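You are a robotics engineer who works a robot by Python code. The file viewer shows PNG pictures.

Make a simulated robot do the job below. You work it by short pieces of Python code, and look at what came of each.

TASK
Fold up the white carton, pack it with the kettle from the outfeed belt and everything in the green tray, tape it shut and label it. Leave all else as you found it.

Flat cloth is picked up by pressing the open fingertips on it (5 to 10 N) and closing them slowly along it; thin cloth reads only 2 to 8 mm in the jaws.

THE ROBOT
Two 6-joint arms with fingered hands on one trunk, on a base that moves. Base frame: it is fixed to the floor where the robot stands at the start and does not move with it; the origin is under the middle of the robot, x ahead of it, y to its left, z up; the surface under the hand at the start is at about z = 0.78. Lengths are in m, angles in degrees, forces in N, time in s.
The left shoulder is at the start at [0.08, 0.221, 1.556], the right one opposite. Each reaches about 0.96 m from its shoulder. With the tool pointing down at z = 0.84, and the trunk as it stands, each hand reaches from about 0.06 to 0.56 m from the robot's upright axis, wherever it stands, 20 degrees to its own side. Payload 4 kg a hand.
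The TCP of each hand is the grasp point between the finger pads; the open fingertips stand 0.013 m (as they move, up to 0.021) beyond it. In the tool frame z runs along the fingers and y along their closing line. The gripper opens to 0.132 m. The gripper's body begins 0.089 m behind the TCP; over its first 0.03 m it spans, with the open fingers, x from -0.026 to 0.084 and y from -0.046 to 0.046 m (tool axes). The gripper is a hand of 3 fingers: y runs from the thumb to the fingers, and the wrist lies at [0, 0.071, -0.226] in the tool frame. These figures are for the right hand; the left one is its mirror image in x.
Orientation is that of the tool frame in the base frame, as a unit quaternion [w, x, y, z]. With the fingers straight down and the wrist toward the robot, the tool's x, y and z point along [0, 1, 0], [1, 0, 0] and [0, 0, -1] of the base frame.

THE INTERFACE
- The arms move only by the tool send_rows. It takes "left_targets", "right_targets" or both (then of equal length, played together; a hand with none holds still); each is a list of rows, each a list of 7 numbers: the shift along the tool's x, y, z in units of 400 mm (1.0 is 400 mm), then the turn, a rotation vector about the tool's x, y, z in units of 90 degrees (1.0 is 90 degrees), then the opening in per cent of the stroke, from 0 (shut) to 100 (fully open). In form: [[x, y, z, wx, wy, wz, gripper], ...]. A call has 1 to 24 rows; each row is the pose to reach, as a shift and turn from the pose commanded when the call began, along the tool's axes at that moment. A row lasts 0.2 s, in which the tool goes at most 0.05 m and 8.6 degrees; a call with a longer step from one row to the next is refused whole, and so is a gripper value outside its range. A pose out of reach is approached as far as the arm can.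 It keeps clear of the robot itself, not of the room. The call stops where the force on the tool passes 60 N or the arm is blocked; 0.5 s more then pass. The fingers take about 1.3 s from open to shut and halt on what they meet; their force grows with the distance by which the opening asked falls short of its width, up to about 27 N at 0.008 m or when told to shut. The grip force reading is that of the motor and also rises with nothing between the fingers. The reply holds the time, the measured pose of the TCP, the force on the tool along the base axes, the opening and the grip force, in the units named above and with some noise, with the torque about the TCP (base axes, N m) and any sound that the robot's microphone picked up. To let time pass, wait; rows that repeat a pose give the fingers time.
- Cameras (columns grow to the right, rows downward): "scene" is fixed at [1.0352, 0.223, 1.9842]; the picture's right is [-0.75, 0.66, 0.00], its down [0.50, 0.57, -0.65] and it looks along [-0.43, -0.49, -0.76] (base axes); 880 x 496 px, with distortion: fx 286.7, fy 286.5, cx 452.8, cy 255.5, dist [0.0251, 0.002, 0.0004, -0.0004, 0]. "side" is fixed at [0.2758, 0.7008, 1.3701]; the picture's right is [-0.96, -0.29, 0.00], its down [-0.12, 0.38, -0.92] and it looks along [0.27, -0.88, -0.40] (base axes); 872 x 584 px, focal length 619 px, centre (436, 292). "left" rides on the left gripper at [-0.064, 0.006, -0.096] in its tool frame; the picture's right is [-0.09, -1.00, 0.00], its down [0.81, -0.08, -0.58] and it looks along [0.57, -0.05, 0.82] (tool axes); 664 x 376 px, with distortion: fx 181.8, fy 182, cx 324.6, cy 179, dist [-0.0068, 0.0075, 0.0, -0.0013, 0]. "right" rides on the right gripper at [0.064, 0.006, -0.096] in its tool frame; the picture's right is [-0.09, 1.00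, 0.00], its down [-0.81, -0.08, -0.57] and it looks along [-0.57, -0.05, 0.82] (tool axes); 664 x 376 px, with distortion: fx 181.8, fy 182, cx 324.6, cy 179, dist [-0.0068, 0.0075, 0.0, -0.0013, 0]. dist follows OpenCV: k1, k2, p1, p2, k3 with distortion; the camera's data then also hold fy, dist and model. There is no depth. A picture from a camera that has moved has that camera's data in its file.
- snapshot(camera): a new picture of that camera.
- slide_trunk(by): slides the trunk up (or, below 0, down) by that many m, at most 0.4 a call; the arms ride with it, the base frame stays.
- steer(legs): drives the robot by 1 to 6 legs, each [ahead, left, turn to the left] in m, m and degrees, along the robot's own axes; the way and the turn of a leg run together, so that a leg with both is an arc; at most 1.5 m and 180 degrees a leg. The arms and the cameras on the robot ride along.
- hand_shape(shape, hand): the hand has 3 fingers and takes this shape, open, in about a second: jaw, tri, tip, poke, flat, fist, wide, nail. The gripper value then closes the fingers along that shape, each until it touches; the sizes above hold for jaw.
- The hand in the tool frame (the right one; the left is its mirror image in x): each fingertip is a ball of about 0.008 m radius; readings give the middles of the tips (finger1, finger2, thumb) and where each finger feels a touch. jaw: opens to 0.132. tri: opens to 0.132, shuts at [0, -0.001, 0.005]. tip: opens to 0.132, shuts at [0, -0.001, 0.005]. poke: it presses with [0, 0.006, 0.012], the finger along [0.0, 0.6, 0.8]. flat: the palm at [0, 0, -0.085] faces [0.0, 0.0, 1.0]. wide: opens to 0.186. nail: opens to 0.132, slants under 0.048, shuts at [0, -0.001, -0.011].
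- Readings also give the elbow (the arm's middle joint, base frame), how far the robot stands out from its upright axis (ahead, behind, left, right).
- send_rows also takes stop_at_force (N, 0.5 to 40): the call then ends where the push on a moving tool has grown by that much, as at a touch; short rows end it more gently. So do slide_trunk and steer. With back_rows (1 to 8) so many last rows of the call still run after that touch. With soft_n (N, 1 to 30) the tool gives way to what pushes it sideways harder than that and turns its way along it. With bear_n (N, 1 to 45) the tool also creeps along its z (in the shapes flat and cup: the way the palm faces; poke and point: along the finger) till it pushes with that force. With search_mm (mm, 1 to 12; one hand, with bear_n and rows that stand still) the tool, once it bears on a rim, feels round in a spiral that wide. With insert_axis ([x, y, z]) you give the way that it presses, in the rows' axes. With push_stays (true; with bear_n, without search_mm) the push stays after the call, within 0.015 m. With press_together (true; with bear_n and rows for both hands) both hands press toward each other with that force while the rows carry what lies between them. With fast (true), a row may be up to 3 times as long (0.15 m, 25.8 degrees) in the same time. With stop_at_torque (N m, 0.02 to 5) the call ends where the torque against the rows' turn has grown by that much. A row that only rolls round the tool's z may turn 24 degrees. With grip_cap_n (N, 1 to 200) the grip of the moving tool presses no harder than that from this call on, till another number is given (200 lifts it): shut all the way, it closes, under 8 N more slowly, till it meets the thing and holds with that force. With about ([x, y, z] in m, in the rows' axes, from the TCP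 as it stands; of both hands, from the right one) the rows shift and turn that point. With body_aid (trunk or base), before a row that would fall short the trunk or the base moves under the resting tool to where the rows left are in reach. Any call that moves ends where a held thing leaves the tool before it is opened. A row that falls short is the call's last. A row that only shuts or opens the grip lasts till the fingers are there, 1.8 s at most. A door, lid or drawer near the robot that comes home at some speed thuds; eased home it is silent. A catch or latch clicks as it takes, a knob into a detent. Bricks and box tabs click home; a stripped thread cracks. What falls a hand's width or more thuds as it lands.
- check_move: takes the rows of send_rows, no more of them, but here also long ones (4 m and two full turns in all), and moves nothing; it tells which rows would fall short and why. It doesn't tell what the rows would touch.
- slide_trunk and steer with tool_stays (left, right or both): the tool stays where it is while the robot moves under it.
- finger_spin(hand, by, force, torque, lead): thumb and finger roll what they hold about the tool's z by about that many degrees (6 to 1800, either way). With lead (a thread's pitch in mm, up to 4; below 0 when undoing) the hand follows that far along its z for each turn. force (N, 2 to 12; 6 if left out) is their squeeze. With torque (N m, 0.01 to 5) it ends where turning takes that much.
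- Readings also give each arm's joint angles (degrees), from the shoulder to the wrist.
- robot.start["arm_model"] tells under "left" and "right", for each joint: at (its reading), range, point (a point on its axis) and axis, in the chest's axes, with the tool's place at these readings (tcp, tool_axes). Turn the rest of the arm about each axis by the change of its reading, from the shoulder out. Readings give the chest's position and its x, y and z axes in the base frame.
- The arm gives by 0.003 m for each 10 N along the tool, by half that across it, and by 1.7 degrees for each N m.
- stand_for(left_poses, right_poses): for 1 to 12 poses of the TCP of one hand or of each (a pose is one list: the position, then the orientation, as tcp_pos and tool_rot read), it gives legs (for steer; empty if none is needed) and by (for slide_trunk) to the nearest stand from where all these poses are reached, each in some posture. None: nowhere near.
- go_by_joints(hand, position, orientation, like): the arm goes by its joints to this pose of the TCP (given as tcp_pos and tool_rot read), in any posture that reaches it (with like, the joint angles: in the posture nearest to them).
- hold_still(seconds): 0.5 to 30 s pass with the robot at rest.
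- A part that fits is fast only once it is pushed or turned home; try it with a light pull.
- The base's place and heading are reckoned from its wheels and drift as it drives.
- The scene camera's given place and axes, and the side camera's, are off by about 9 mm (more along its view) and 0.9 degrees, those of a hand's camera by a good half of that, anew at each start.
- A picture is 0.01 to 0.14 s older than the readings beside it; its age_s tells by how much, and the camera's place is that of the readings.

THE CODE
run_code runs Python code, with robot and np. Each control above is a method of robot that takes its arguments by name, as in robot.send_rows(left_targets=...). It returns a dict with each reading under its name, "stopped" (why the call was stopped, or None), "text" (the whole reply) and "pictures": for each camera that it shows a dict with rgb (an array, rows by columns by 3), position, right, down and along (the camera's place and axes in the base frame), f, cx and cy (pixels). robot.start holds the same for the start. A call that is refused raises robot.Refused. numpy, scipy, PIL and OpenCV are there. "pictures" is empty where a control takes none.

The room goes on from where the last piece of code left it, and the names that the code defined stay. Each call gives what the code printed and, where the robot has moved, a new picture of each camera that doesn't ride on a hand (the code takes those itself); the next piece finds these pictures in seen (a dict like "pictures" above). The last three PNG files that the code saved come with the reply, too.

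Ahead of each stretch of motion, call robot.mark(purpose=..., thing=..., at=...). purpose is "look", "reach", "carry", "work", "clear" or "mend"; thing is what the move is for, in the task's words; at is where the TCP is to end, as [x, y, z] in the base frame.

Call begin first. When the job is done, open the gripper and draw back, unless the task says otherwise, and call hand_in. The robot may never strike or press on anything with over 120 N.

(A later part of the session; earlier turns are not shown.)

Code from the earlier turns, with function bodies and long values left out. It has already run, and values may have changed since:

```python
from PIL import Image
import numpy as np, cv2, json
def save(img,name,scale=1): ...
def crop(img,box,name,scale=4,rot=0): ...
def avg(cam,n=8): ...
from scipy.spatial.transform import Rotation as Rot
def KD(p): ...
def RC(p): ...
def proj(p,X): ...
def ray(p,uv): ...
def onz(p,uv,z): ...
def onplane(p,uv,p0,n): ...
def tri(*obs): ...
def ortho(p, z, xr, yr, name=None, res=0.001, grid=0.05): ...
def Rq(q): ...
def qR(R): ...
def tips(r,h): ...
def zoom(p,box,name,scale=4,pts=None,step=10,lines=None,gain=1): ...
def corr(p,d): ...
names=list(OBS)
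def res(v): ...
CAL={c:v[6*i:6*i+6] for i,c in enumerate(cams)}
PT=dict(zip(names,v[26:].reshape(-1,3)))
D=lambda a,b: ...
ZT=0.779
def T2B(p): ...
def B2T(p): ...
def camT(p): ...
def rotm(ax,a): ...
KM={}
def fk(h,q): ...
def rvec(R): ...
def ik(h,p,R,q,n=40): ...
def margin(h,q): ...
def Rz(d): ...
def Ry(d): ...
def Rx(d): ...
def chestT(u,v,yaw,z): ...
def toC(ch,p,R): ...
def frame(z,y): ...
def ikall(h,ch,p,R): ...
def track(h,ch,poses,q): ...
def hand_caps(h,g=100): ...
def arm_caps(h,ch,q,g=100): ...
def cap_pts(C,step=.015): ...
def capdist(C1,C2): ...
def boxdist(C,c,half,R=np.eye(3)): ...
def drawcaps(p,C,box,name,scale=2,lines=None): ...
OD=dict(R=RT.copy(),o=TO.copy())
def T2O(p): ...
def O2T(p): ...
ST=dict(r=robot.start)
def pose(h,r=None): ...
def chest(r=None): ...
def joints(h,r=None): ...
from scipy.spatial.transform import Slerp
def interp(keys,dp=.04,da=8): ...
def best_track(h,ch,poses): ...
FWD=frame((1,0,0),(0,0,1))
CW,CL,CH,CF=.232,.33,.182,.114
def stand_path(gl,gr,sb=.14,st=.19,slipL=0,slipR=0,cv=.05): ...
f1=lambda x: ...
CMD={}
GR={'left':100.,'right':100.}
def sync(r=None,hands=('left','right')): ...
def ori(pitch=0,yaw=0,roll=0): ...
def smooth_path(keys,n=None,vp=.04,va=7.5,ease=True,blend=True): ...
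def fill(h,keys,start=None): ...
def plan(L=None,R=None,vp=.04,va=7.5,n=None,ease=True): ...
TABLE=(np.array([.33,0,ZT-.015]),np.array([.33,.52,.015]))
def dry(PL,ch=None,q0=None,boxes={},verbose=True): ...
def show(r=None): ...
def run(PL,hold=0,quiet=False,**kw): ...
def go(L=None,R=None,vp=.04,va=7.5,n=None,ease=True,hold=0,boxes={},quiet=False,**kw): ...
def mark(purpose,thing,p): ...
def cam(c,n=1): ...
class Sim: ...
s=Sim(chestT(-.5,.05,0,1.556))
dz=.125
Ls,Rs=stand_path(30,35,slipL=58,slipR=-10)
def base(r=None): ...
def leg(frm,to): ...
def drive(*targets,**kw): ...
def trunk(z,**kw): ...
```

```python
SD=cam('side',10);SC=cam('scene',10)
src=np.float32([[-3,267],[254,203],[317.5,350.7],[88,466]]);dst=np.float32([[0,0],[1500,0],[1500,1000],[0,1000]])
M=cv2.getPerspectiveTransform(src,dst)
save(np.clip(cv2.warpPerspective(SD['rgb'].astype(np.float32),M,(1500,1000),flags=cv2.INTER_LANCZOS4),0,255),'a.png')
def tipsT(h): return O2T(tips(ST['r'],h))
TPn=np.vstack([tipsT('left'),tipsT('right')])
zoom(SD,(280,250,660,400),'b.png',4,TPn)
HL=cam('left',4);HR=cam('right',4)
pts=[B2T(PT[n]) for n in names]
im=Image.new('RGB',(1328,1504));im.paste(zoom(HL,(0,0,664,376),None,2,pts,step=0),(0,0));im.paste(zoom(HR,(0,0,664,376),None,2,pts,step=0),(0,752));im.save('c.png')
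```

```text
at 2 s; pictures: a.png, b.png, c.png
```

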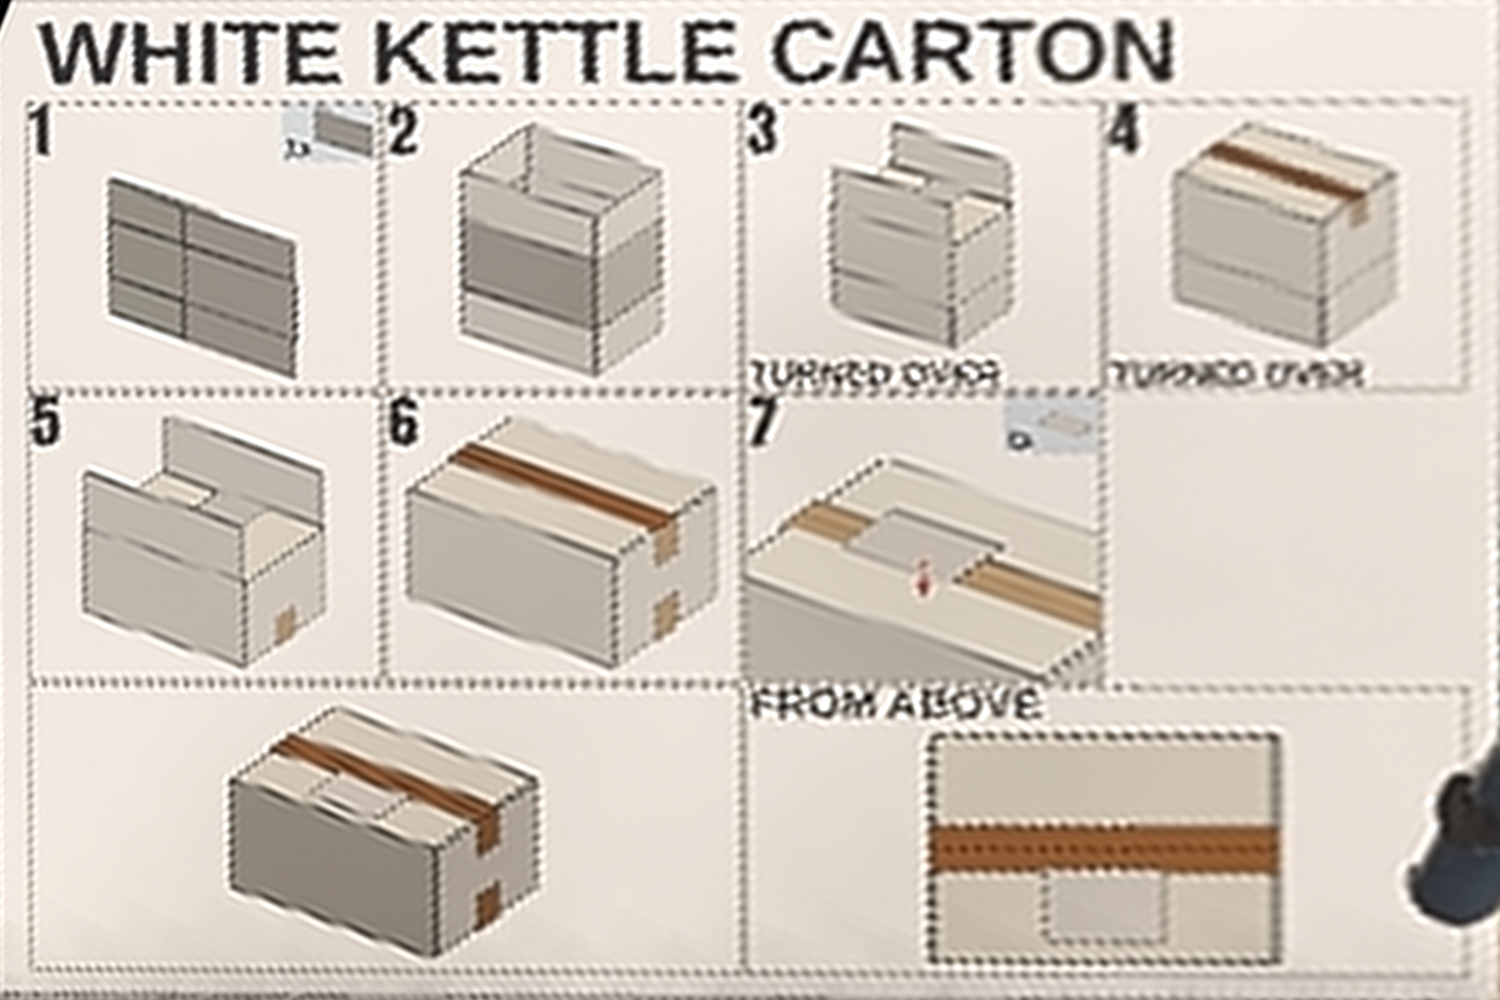

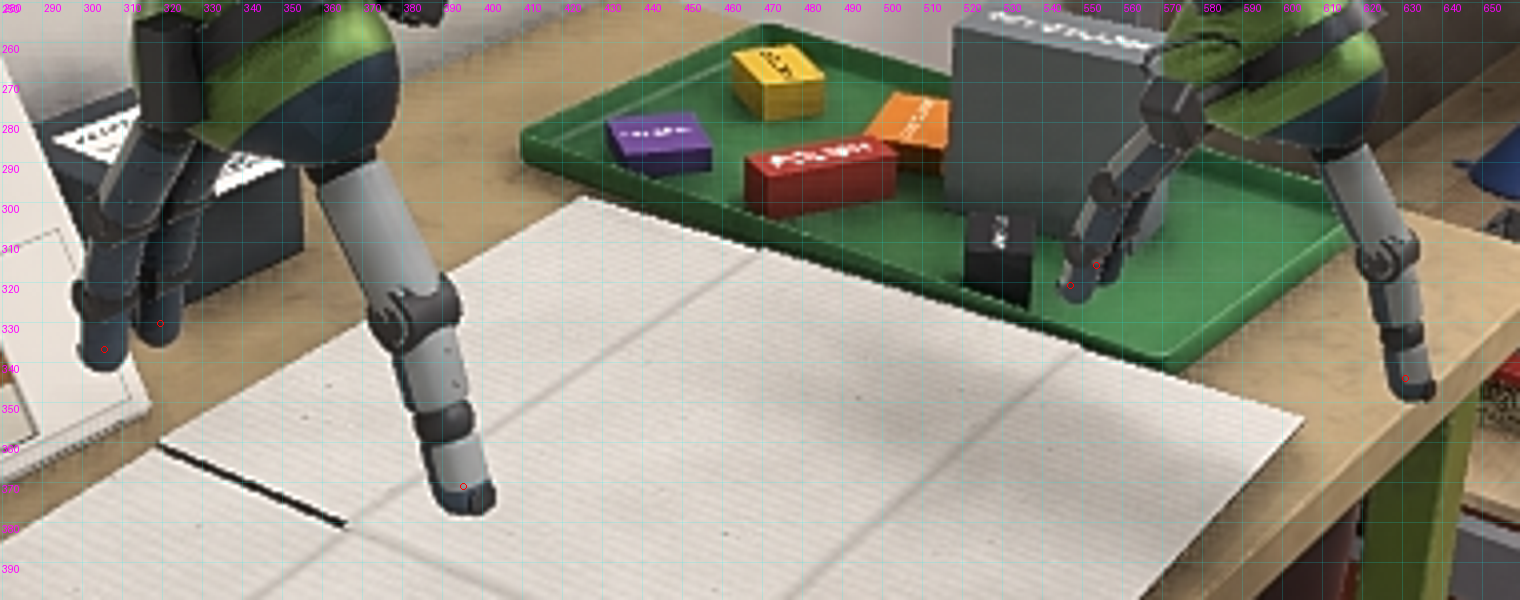

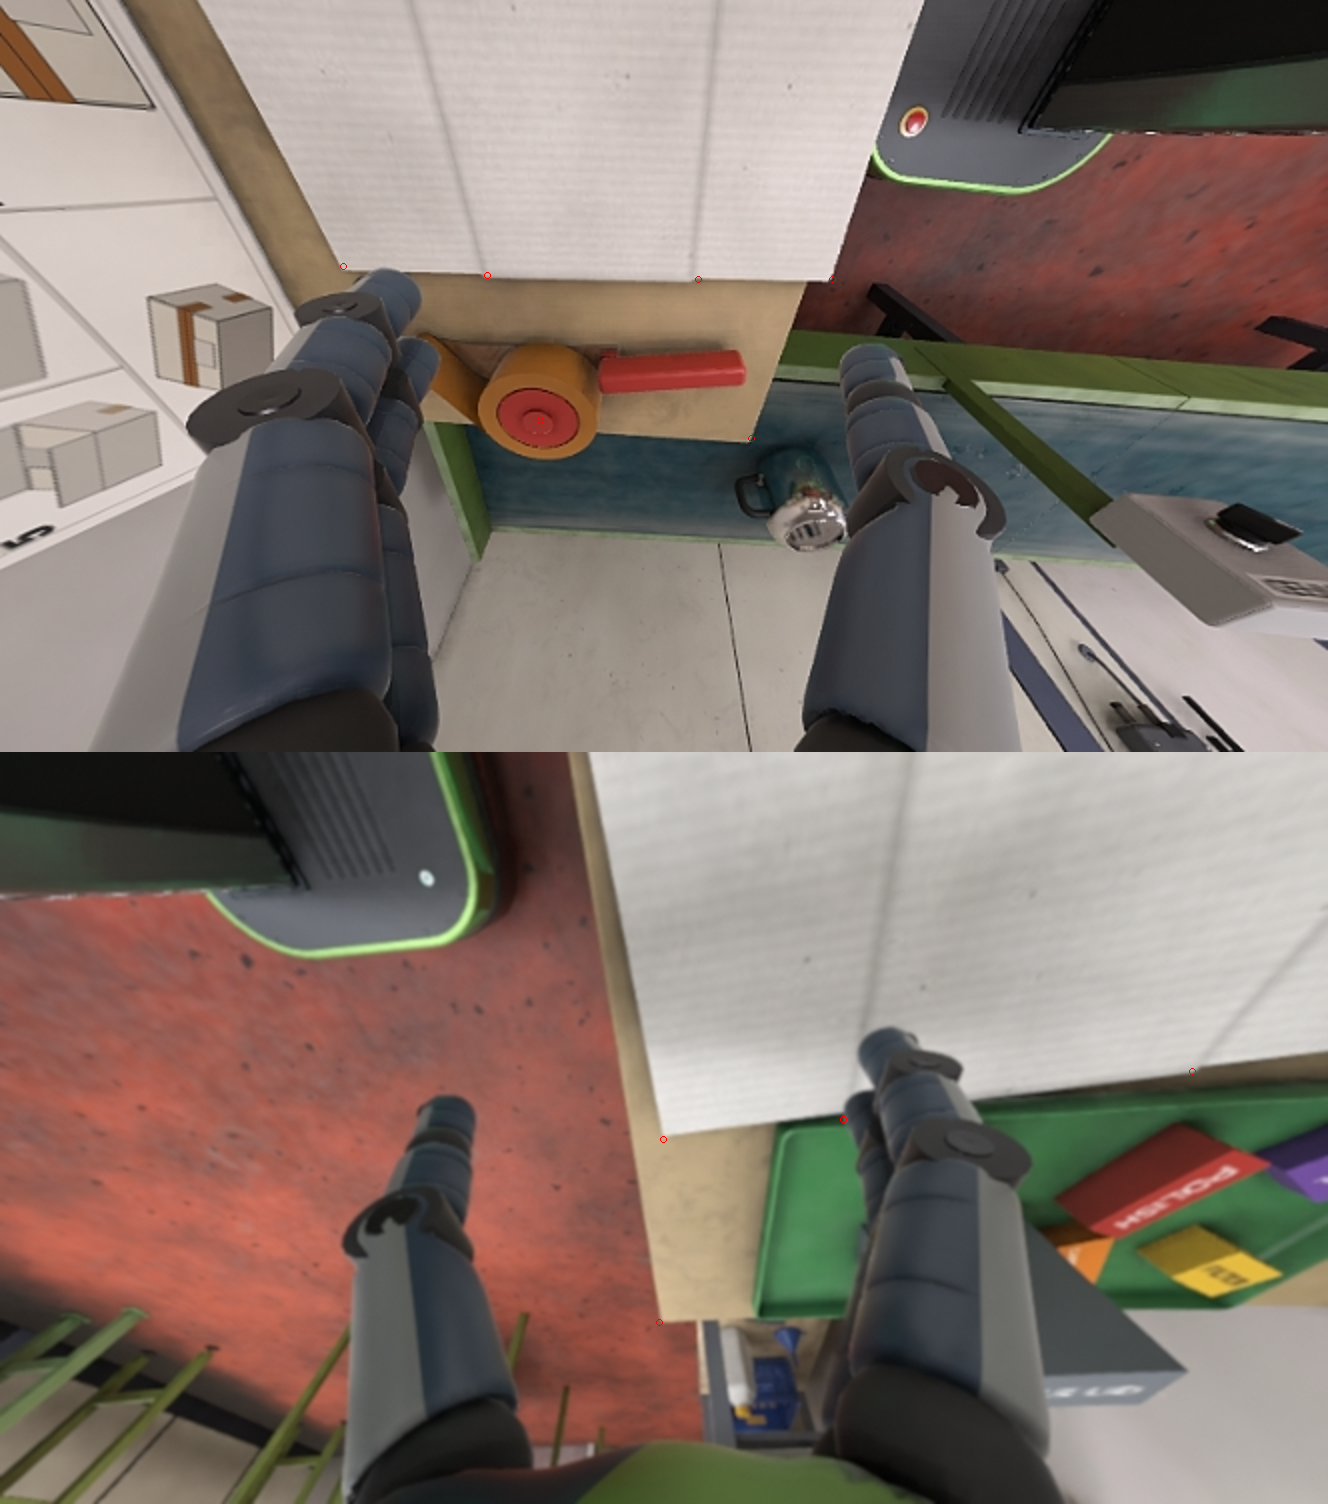

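```python
dz=.125
mark('reach','white carton',(.19,.08,.815))
go([((.19,.08,.815+dz),ori(55,-15),0)],[((-.085,-.02,.80+dz),ori(0,35),45)])
r=trunk(chest()[0][2]-dz)
print(r['left_fingertips'],r['right_fingertips'])
HL=cam('left',2);HR=cam('right',2)
im=Image.new('RGB',(1328,1504));im.paste(zoom(HL,(0,0,664,376),None,2,pts,step=0),(0,0));im.paste(zoom(HR,(0,0,664,376),None,2,pts,step=0),(0,752));im.save('c.png')
```

```text
left n 15 err 0.0001 margin [ 90.  71.  14. 162.   3. 170.] min|j6| 85 step 9 end [-17.  33.  48.   0. -85.   2.]
right n 15 err 0.0002 margin [ 97.  40.  49. 106.   1.  99.] min|j6| 23 step 15 end [-10. -25.  85.  58. -23. -73.]
  arms 0.181@14 {'table_l': (0.144, 14), 'table_r': (0.09, 0)}
left [0.188 0.081 0.943] z [ 0.55 -0.15 -0.82] y [ 0.79 -0.21  0.57] F [ 0.5 -0.4  0. ] T [0. 0. 0.] w 0.0 gf 27.5 q [-17.  31.  50.   0. -87.   2.]
right [-0.086 -0.022  0.926] z [ 0.82  0.57 -0.  ] y [ 0. -0.  1.] F [ 0.5  0.2 -0.9] T [-0.04  0.    0.02] w 0.0594 gf 0.0 q [-10. -26.  86.  57. -23. -72.]
t 6.8 ["left joints allow a turn about the tool's z of: [170.0, -170.0]", "right joints allow a turn about the tool's z of: [180.0, -10.0]"]
left [0.185 0.081 0.819] z [ 0.55 -0.15 -0.82] y [ 0.79 -0.21  0.57] F [-0.4  1.   0.6] T [ 0.   -0.03  0.01] w 0.0 gf 27.2 q [-17.  31.  50.   0. -87.   2.]
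right [-0.086 -0.02   0.802] z [ 0.82  0.57 -0.  ] y [ 0. -0.  1.] F [-0.1  0.2 -0.7] T [0.01 0.   0.02] w 0.0594 gf 0.1 q [-10. -26.  86.  57. -23. -72.]
t 8.9 []
chest [-0.497  0.045  1.43 ]
[[-0.0117, 0.0011, 0.0031], [0.0121, 0.0005, 0.002], [-0.0007, -0.0001, -0.0009]] [[0.0121, 0.0379, 0.0061], [-0.0117, 0.038, 0.0064], [0.0003, -0.0381, 0.0037]]
at 9 s; pictures: scene, side, c.png
```

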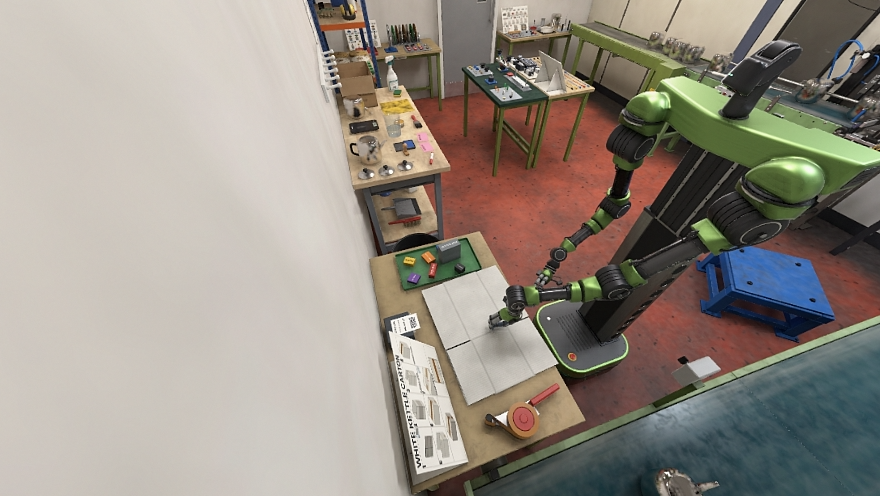

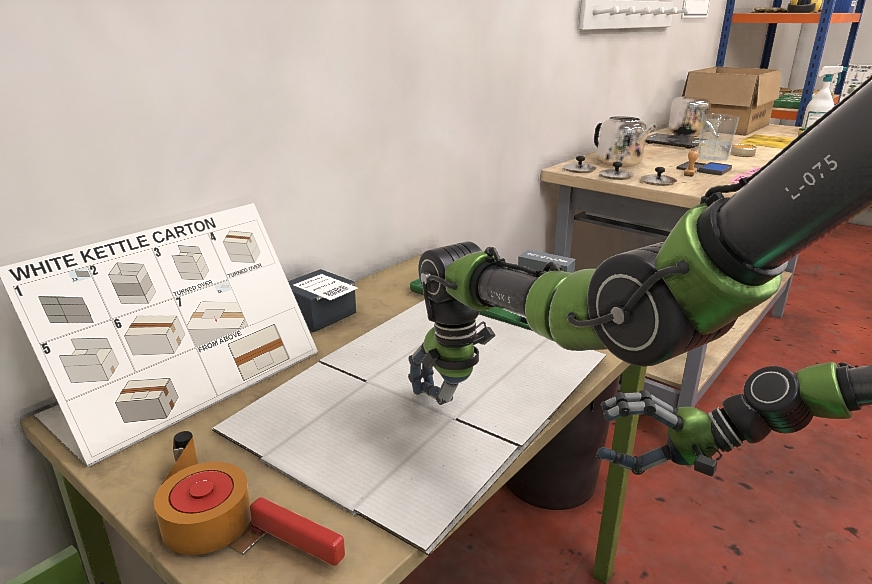

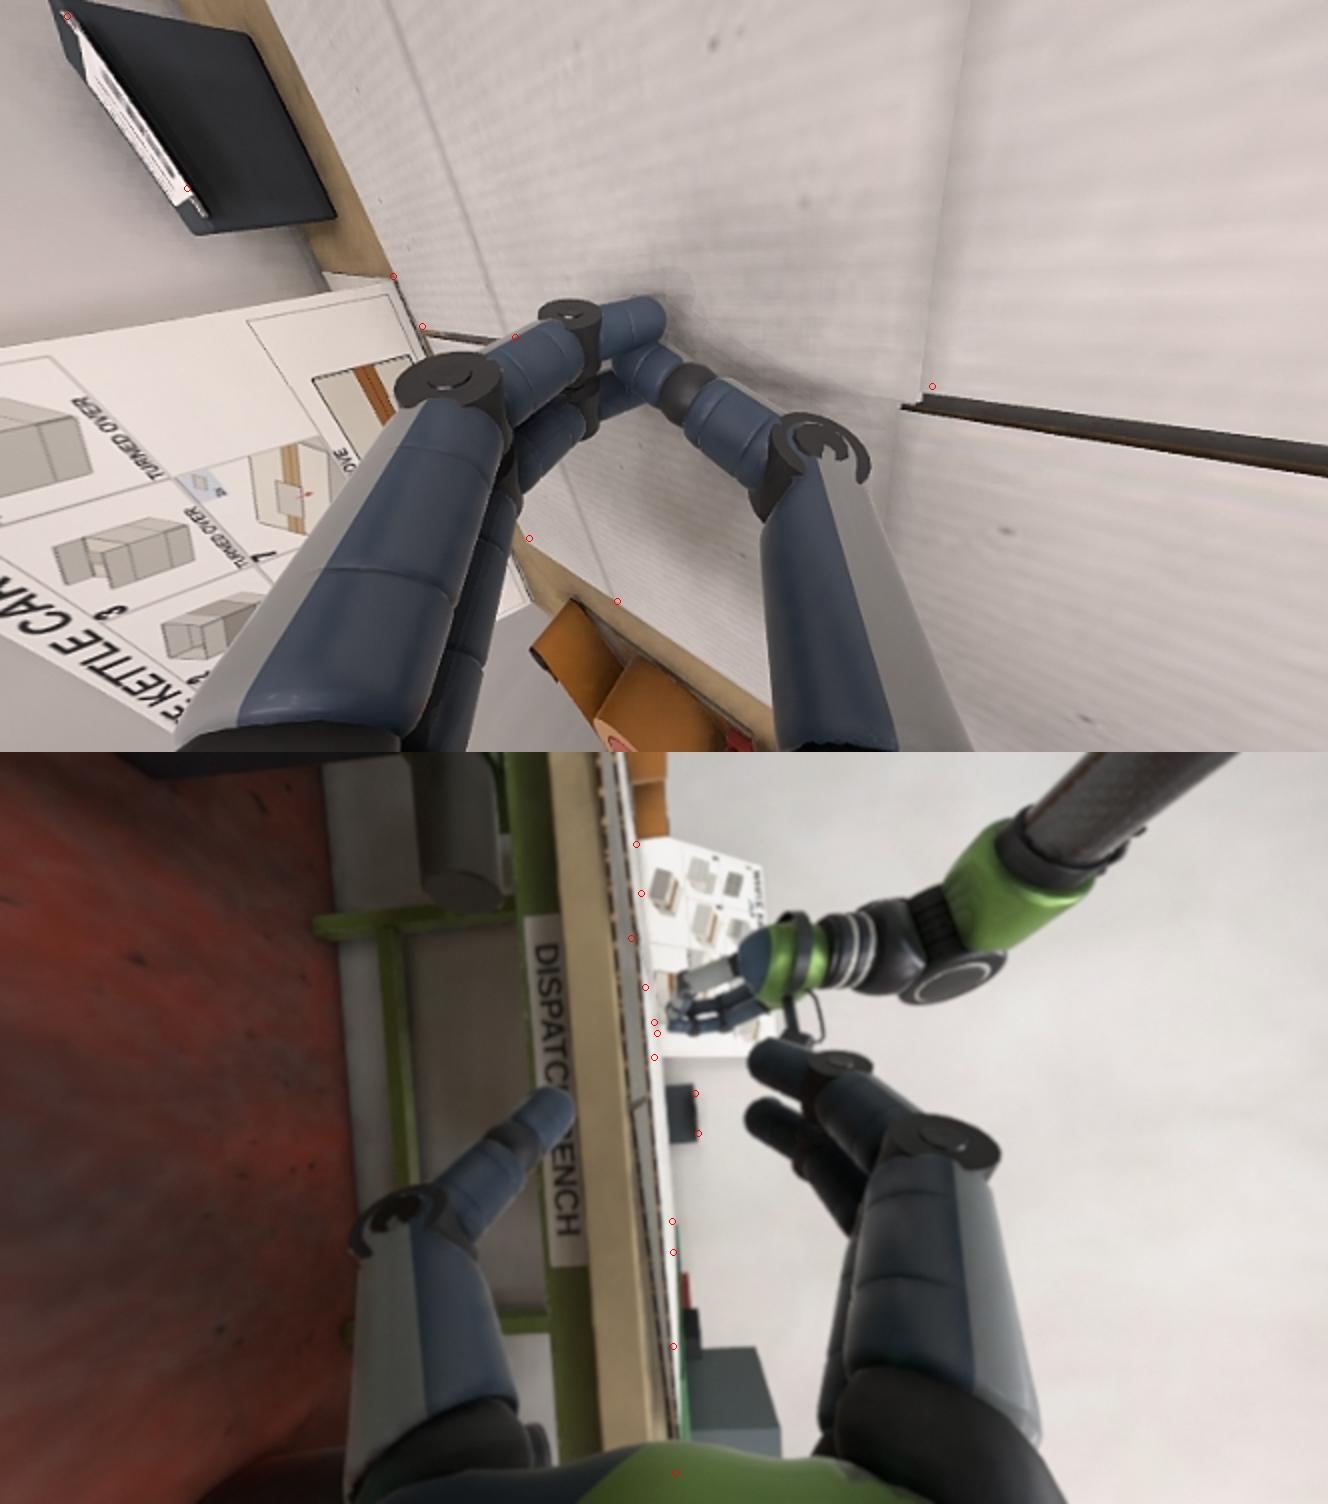

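```python
HR=cam('right',8)
zoom(HR,(280,0,360,376),None,4).rotate(90,expand=True).save('a.png')
a=B2T(PT['C4']);n=np.array([0.99755,0.06994,0])
img=HR['rgb'].mean(2)
for v in (60,100,140,165,185,230,280):
    us=np.arange(295,345);zs=[onplane(HR,(u,v),a,n) for u in us]
    print('row',v,'v=%.3f'%zs[25][1],' '.join('%d:%d'%((z[2]-.7)*1e3,img[v,u]) for u,z in zip(us,zs) if .772<z[2]<.796))
```

```text
row 60 v=0.115 72:114 73:112 74:111 75:109 76:103 78:95 79:85 80:70 81:48 82:52 83:93 84:125 86:129 87:123 88:124 89:128 90:129 91:112 92:72 93:87 95:151
row 100 v=0.071 72:114 73:114 75:114 76:115 77:118 78:128 79:132 80:108 81:67 83:72 84:107 85:128 86:131 87:129 88:126 89:125 91:125 92:119 93:102 94:89 95:125
row 140 v=0.026 73:106 74:106 75:106 76:107 77:113 78:123 80:116 81:82 82:59 83:81 84:113 85:126 87:127 88:126 89:124 90:123 91:122 92:113 94:97 95:119
row 165 v=-0.002 72:103 74:103 75:103 76:105 77:116 78:134 79:137 81:109 82:65 83:72 84:108 85:127 86:131 88:129 89:129 90:129 91:130 92:118 93:85 95:80
row 185 v=-0.026 73:101 74:101 75:101 76:106 77:121 78:135 80:132 81:111 82:80 83:58 84:83 86:118 87:128 88:128 89:129 90:130 91:127 93:114 94:99 95:131
row 230 v=-0.080 72:101 74:101 75:102 76:110 77:124 78:127 80:108 81:92 82:86 83:76 84:62 86:67 87:98 88:119 89:126 90:128 92:124 93:103 94:89 95:136
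row 280 v=-0.142 72:106 73:106 74:107 76:117 77:135 78:142 79:128 80:108 82:93 83:87 84:86 85:80 87:62 88:62 89:91 90:116 91:120 93:101 94:86 95:136
at 9 s; pictures: a.png
```

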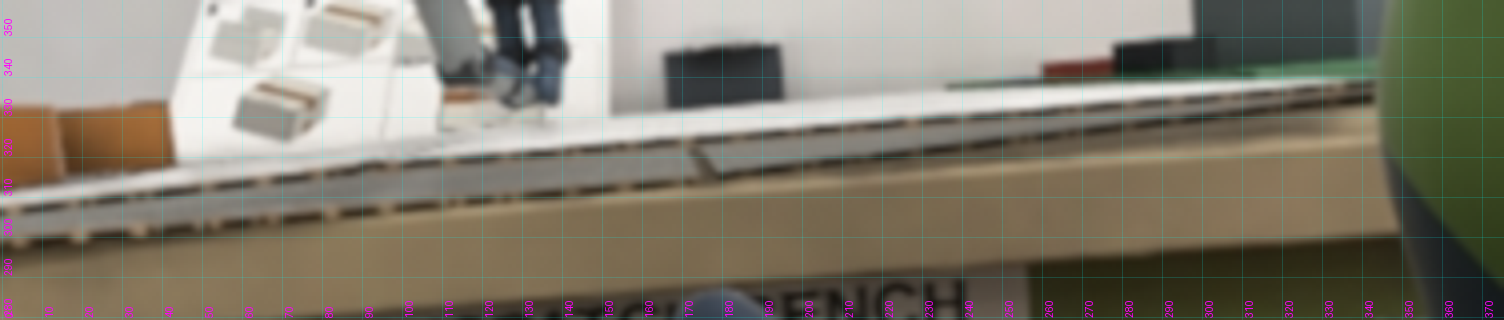

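```python
mark('work','white carton',(.14,.08,.794))
p=CMD['left'][0]
r=go([((p[0],p[1],.788),)],vp=.008,stop_at_force=6)
```

```text
left n 6 err 0.0002 margin [ 90.  89.  37. 164.  29. 170.] min|j6| 79 step 2 end [-17.  35.  39.   0. -79.   2.]
  arms 0.172@5 {'table_l': (-0.008, 5)}
STOPPED: stopped in row 5 (left hand): the force on the tool changed by as much as was asked; the commanded pose now lies on the row's line, as far along as the tool got
left [0.188 0.081 0.805] z [ 0.55 -0.15 -0.82] y [ 0.79 -0.21  0.57] F [ 0.8 -0.8  1.8] T [-0.01  0.02  0.02] w 0.0 gf 5.3 q [-17.  32.  47.   0. -84.   2.]
right [-0.083 -0.022  0.801] z [ 0.82  0.57 -0.  ] y [ 0. -0.  1.] F [-0.3 -0.  -0.3] T [0.06 0.04 0.01] w 0.0594 gf 0.1 q [-10. -26.  86.  58. -23. -72.]
t 10.5 ["left joints allow a turn about the tool's z of: [330.0, -330.0]", "stopped in row 5 (left hand): the force on the tool changed by as much as was asked; the commanded pose now lies on the row's line, as far along as the tool got"]
at 10 s; pictures: scene, side
```

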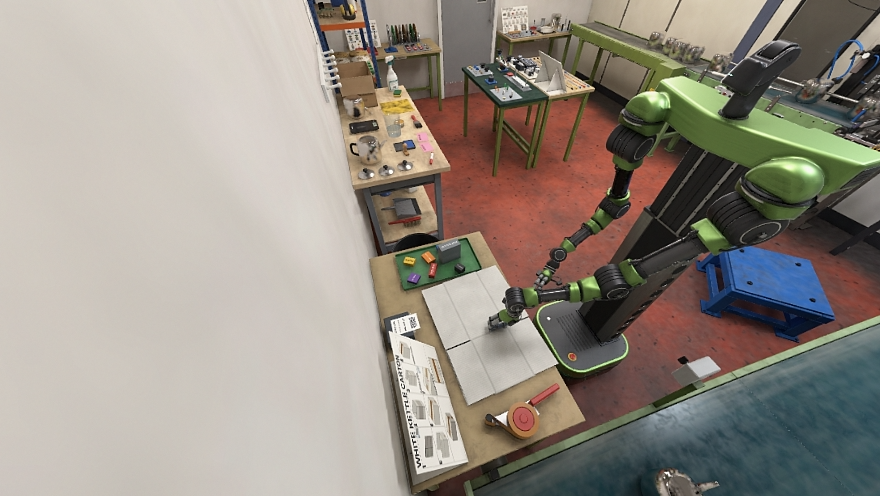

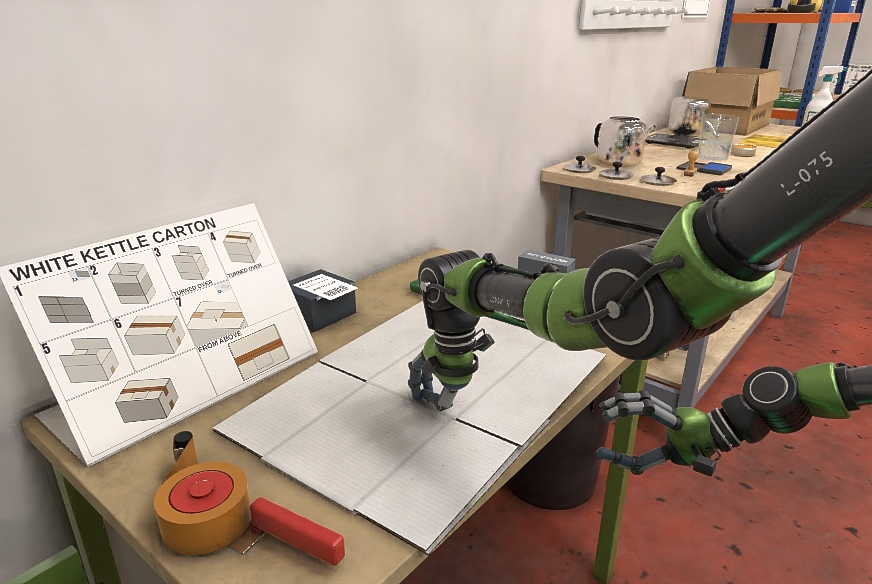

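```python
print(ST['r']['text'])
HR=cam('right',4);HL=cam('left',2);SD=cam('side',4)
zoom(HR,(290,40,400,260),None,6).rotate(90,expand=True).save('a.png')
zoom(SD,(380,320,520,440),'b.png',7,step=0)
```

```text
t: 10.5
left_tcp_pos: [0.5388, -0.1123, 0.8052]
left_tool_rot: [0.27, 0.855, 0.422, 0.133]
left_force: [0.4, -1.0, 1.8]
left_torque: [0.0, 0.02, 0.02]
left_grip_width: 0.0
left_grip_force: 5.3
left_shape: jaw
left_fingertips: [[-0.0117, 0.002, 0.0032], [0.0122, 0.0018, 0.0043], [0.0002, -0.0014, 0.0006]]
left_joint angles: [-17.3, 32.2, 0.0, 46.9, 0.2, -83.9, 2.4]
left_elbow: [0.2267, 0.1469, 1.1342]
right_tcp_pos: [0.2483, -0.1034, 0.8014]
right_tool_rot: [0.442, 0.445, 0.551, 0.551]
right_force: [-0.3, 0.1, -0.3]
right_torque: [0.07, 0.01, 0.01]
right_grip_width: 0.0594
right_grip_force: 0.1
right_shape: jaw
right_fingertips: [[0.0121, 0.0379, 0.0061], [-0.0117, 0.038, 0.0064], [0.0003, -0.0381, 0.0037]]
right_joint angles: [-9.5, -25.5, 0.0, 85.5, 57.5, -23.0, -72.2]
right_elbow: [-0.2443, -0.087, 1.073]
left joints allow a turn about the tool's z of: [330.0, -330.0]
trunk travel left (down, up): [-0.684, 0.156]
robot x, y, heading: [-0.1103, 0.1178, -22.5]
stands out: [0.712, 0.29, 0.31, 0.304]
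chest position: [-0.1077, 0.1167, 1.4316]
chest axes: [[0.9238, -0.383, -0.0023], [0.383, 0.9238, 0.0005], [0.0019, -0.0013, 1.0]]
stopped in row 5 (left hand): the force on the tool changed by as much as was asked; the commanded pose now lies on the row's line, as far along as the tool got
at 10 s; pictures: a.png, b.png
```

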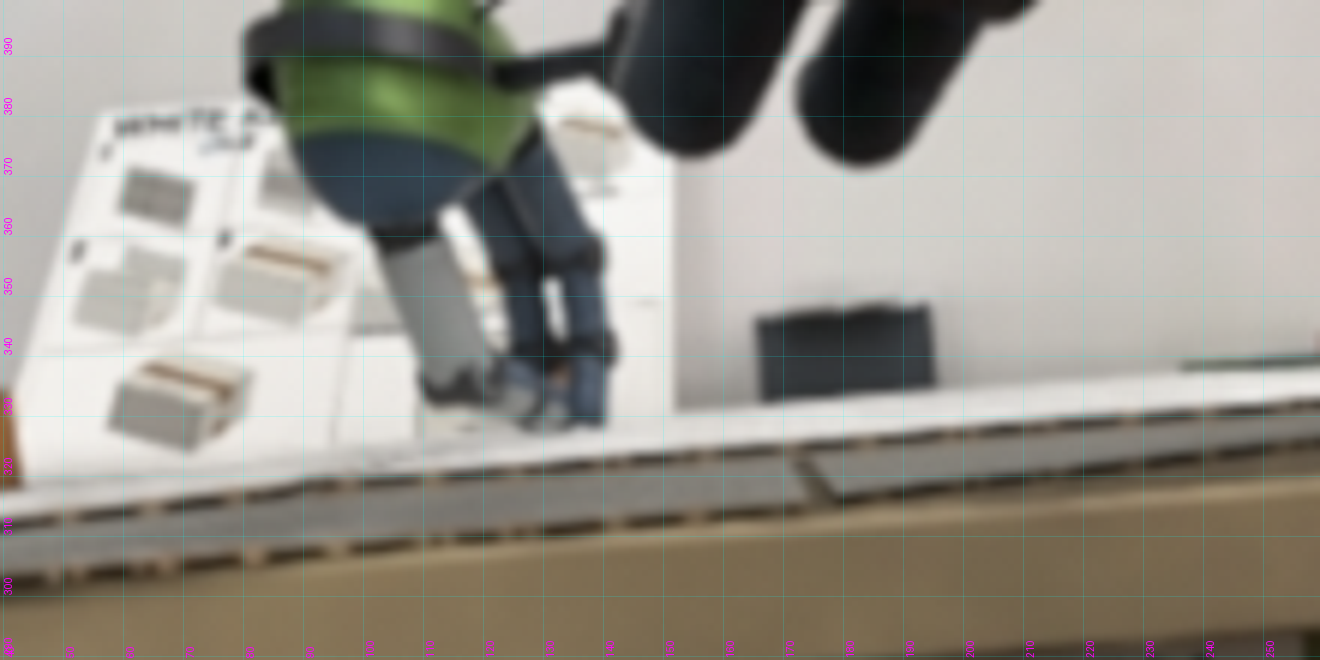

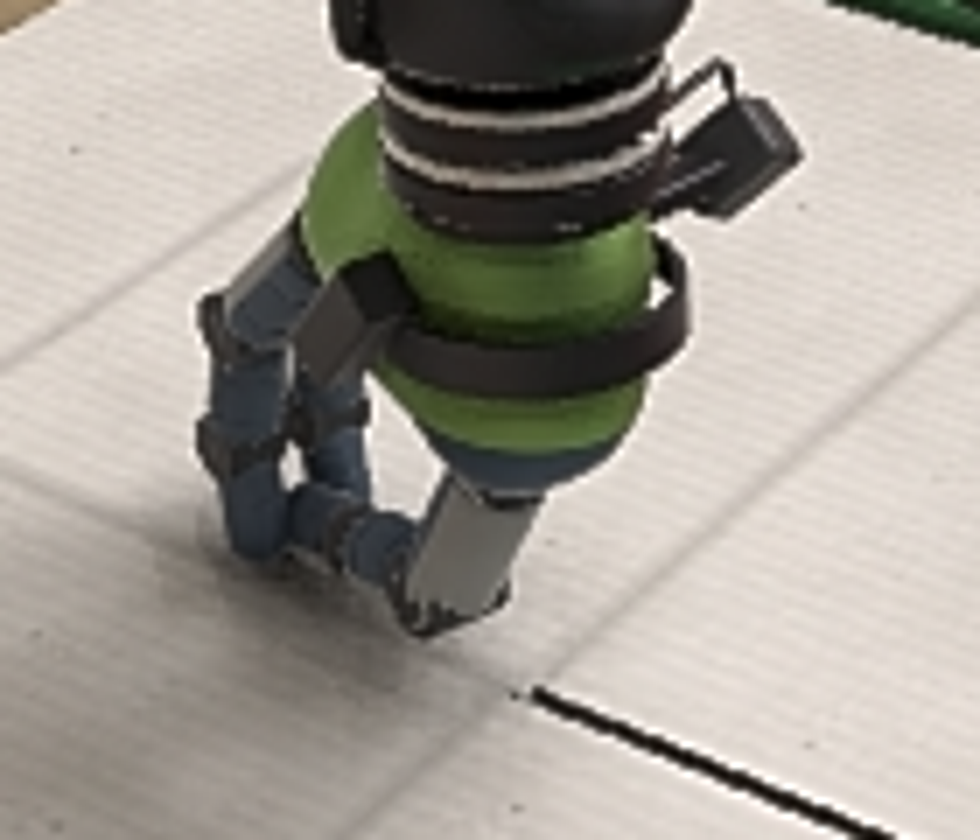

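```python
p=CMD['left'][0].copy()
PL=plan([((p[0]-.045,p[1]+.002,p[2]-.002),)],vp=.012)
PL['left']=[(p+np.array([0,0,-.002]),CMD['left'][1],0)]*2+[(np.array([q[0],q[1],p[2]-.002]),R,g) for q,R,g in PL['left']]
r=run(PL,hold=1)
HR=cam('right',4);save(HR['rgb'],'a.png',2)
```

```text
left [0.141 0.083 0.806] z [ 0.56 -0.15 -0.82] y [ 0.79 -0.21  0.57] F [1.9 0.  4.7] T [ 0.   -0.01  0.01] w 0.0 gf 7.0 q [-19.  23.  62.   0. -89.   4.]
right [-0.086 -0.022  0.802] z [0.82 0.57 0.  ] y [ 0. -0.  1.] F [-0.3 -0.3  0. ] T [-0.01 -0.    0.  ] w 0.0594 gf 0.1 q [-10. -26.  85.  58. -23. -72.]
t 12.7 ["left joints allow a turn about the tool's z of: [180.0, -170.0]"]
at 13 s; pictures: scene, side, a.png
```

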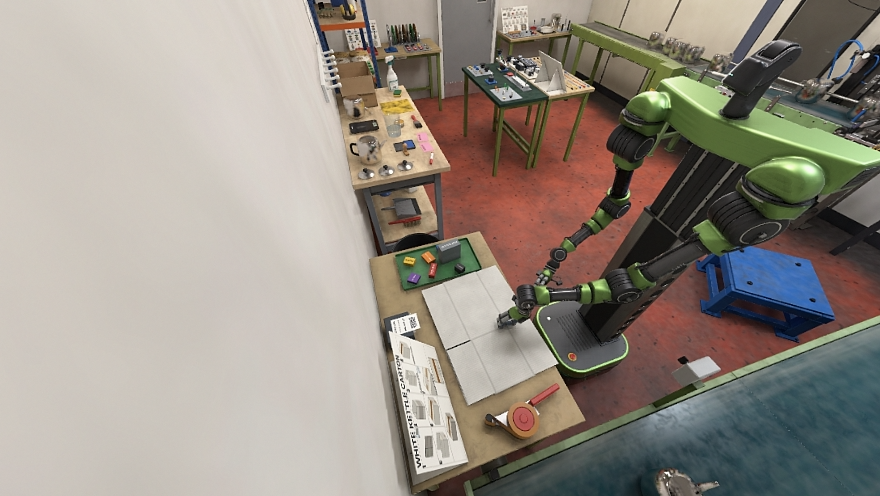

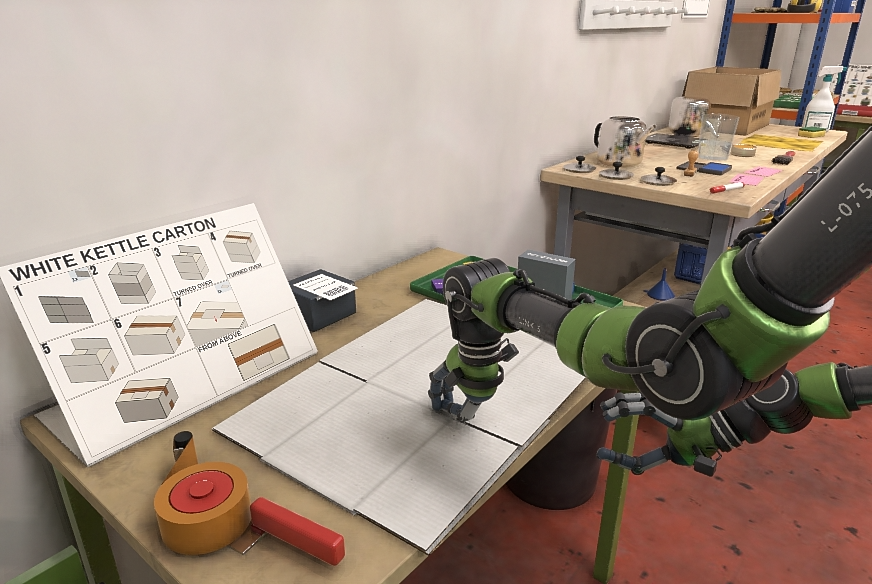

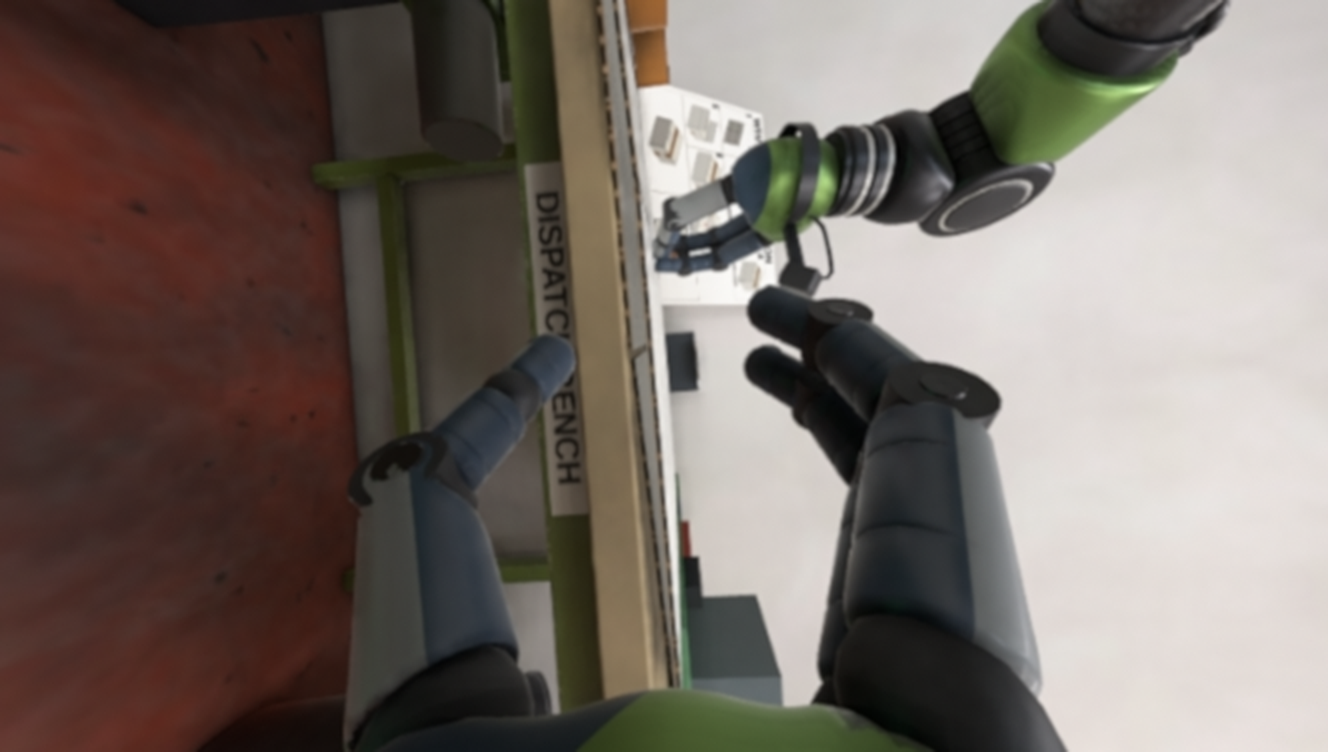

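```python
def thumb_off(g): return np.array([0,-(0.0085+0.066*g/100),.004])
def at_thumb(pt,R,g): return (np.array(pt)-R@thumb_off(g),R,g)
ue=lambda v:-0.0144+(0.312-v)*0.0701
RR=ori(0,30)
k=at_thumb((ue(0.0)-.016,0.0,.788),RR,80)
mark('reach','white carton',k[0])
r=go([((.145,.085,.812),),((.195,.10,.815),ori(68,-15)),((.195,.10,.8035),)],[k],vp=.02,va=5)
print(tipsT('right'),tipsT('left'))
HR=cam('right',4);zoom(HR,(180,60,460,300),None,4,step=0).rotate(90,expand=True).save('a.png')
```

```text
left n 6 err 0.0138 margin [ 89.  77.  20. 164.  24. 169.] min|j6| 87 step 18 end [-15.  46.  25.   0. -88.  -0.]
right n 6 err 0.0001 margin [ 91.  41.  57. 110.  90. 105.] min|j6| 22 step 9 end [-16. -19.  90.  27. -25. -34.]
  arms 0.111@5 {'table_l': (0.014, 0), 'table_r': (0.003, 5)}
Traceback (most recent call last):
  File "code21", line 8, in <module>
    r=go([((.145,.085,.812),),((.195,.10,.815),ori(68,-15)),((.195,.10,.8035),)],[k],vp=.02,va=5)
  File "code13", line 75, in go
    if not ST['ok']: raise RuntimeError('not reachable')
                     ^^^^^^^^^^^^^^^^^^^^^^^^^^^^^^^^^^^
RuntimeError: not reachable
at 13 s; pictures: none, as the robot has not moved
```

```python
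ZT=0.780
k=at_thumb((ue(0.035)-.016,0.035,.7885),RR,80)
mark('reach','white carton',k[0])
r=go([((.145,.09,.812),),((.175,.145,.813),ori(64,-15)),((.175,.145,.8005),)],[k],vp=.02,va=5)
print(tipsT('right'),tipsT('left'))
HR=cam('right',4);zoom(HR,(180,60,460,300),None,4,step=0).rotate(90,expand=True).save('a.png')
```

```text
left n 7 err 0.0002 margin [ 89.  88.  38. 163.  22. 168.] min|j6| 89 step 5 end [-11.  36.  40.  -1. -90.  -4.]
right n 7 err 0.0002 margin [ 83.  41.  57. 111.  93. 105.] min|j6| 20 step 11 end [-24. -18.  90.  12. -22. -14.]
  arms 0.105@6 {'table_l': (0.005, 6), 'table_r': (0.005, 6)}
!! off left 0.0051 0.5
left [0.175 0.144 0.806] z [ 0.43 -0.12 -0.9 ] y [ 0.87 -0.23  0.44] F [ 0.1 -0.9  9.3] T [-0.14 -0.   -0.04] w 0.0 gf 22.0 q [-11.  34.  46.  -1. -93.  -4.]
right [-0.014  0.033  0.849] z [ 0.87  0.5  -0.  ] y [ 0. -0.  1.] F [-0.4 -0.7  0.2] T [-0.01  0.02  0.03] w 0.1065 gf 0.0 q [-24. -19.  90.  11. -22. -14.]
t 15.5 ['left_touch: [[-0.0108, 0.0015, 0.0071], -, -]', "left joints allow a turn about the tool's z of: [160.0, -170.0]", "right joints allow a turn about the tool's z of: [160.0, 0.0]"]
[[-0.015  0.046  0.908]
 [-0.002  0.025  0.909]
 [-0.011  0.035  0.787]] [[0.175 0.132 0.803]
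 [0.181 0.155 0.802]
 [0.176 0.144 0.804]]
at 16 s; pictures: scene, side, a.png
```

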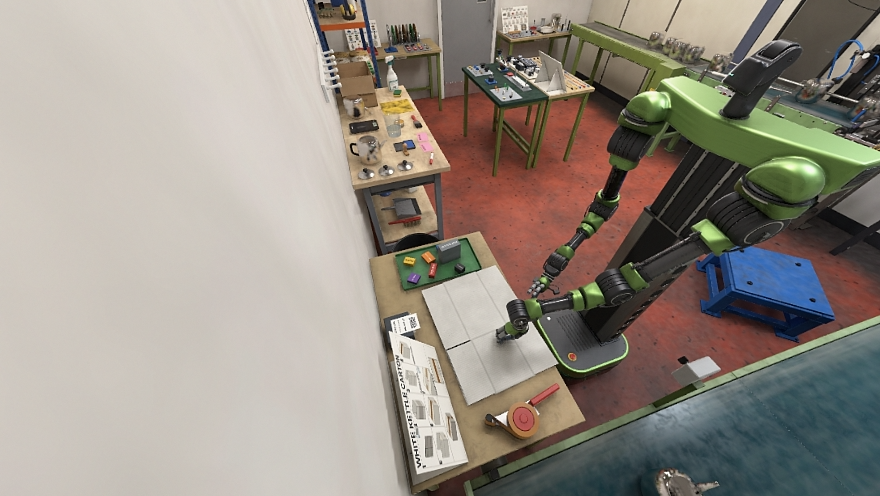

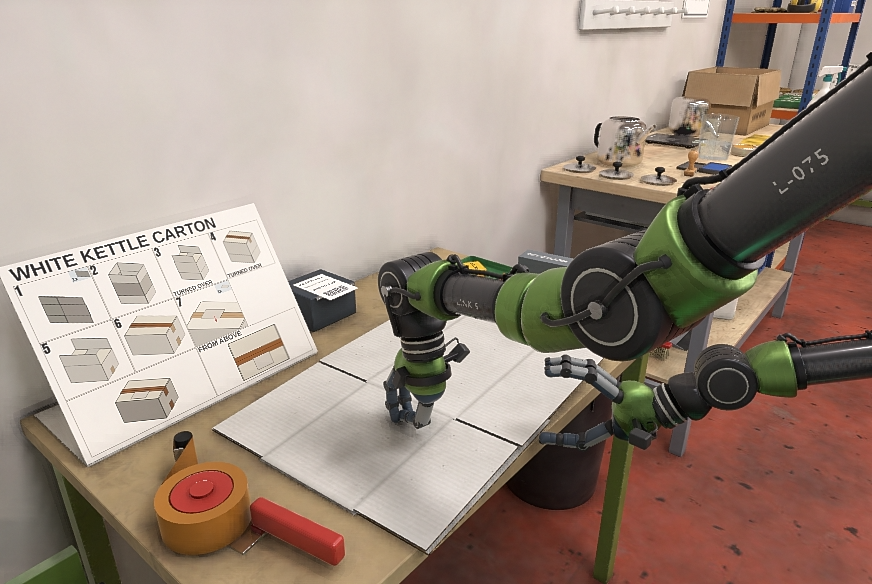

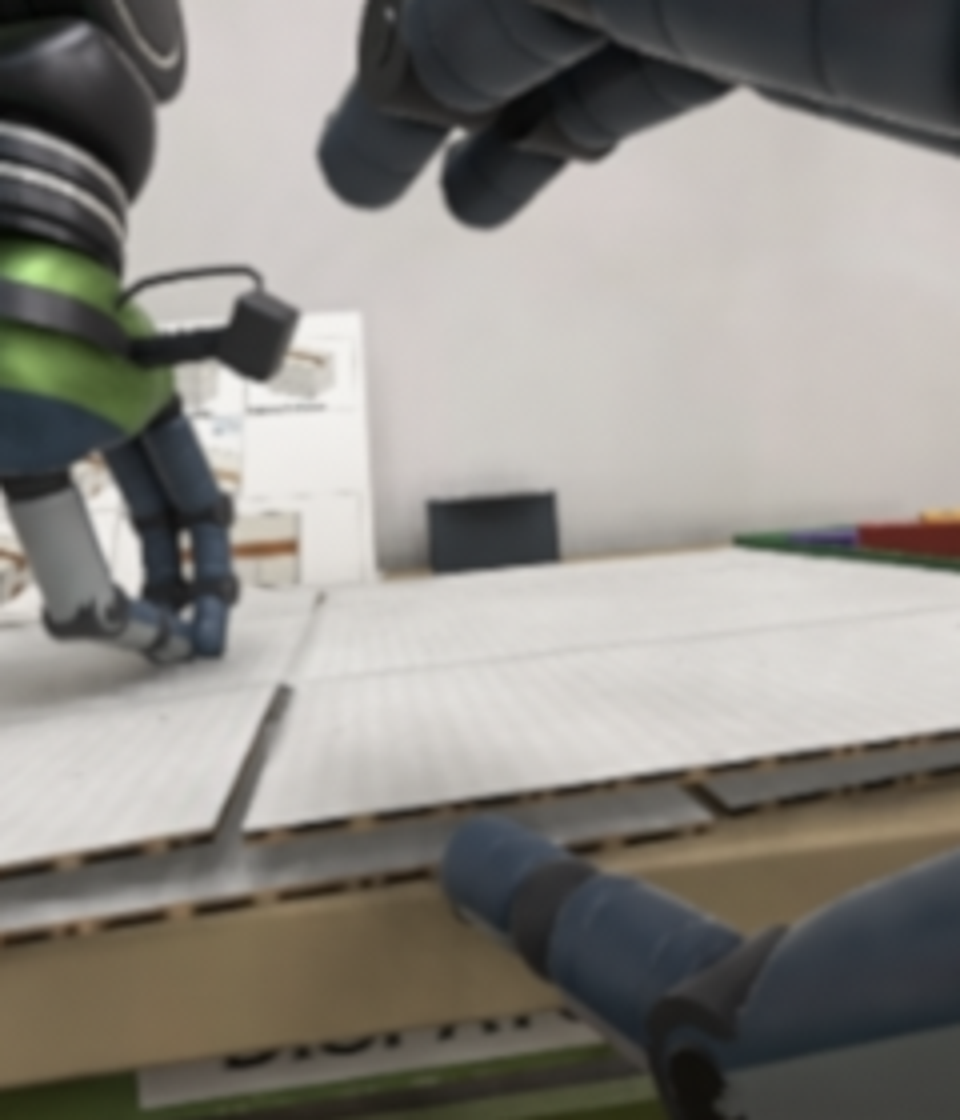

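```python
print(onz(HR,(251.2,120.7),.794),ue(.076), onz(HR,(255,237),.782))
p,R=CMD['right']
mark('work','white carton',p+[.012,0,.0015])
PL={'right':[(p+np.array([x,0,.0015]),R,80) for x in (.003,.006,.008,.0095,.011,.0125,.014,.0155)]}
r=run(PL,stop_at_force=2)
print(tipsT('right'))
HR=cam('right',4);zoom(HR,(180,60,460,300),None,4,step=0).rotate(90,expand=True).save('a.png')
```

```text
[0.01  0.082 0.794] 0.002143599999999999 [ 0.018 -0.014  0.782]
STOPPED: stopped in row 4 (right hand): the force on the tool changed by as much as was asked; the commanded pose now lies on the row's line, as far along as the tool got
left [0.175 0.144 0.806] z [ 0.43 -0.12 -0.9 ] y [ 0.87 -0.23  0.44] F [-0.5  0.5  2.1] T [-0.08 -0.01  0.02] w 0.0 gf 26.9 q [-11.  34.  46.  -1. -93.  -4.]
right [-0.008  0.032  0.852] z [ 0.87  0.5  -0.  ] y [ 0. -0.  1.] F [ 0.4 -0.   0.5] T [-0.02  0.03 -0.01] w 0.1066 gf 0.0 q [-24. -18.  90.  12. -23. -15.]
t 17.4 ["right joints allow a turn about the tool's z of: [160.0, 0.0]", "stopped in row 4 (right hand): the force on the tool changed by as much as was asked; the commanded pose now lies on the row's line, as far along as the tool got"]
[[-0.009  0.045  0.911]
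 [ 0.003  0.024  0.912]
 [-0.005  0.034  0.79 ]]
at 18 s; pictures: scene, side, a.png
```

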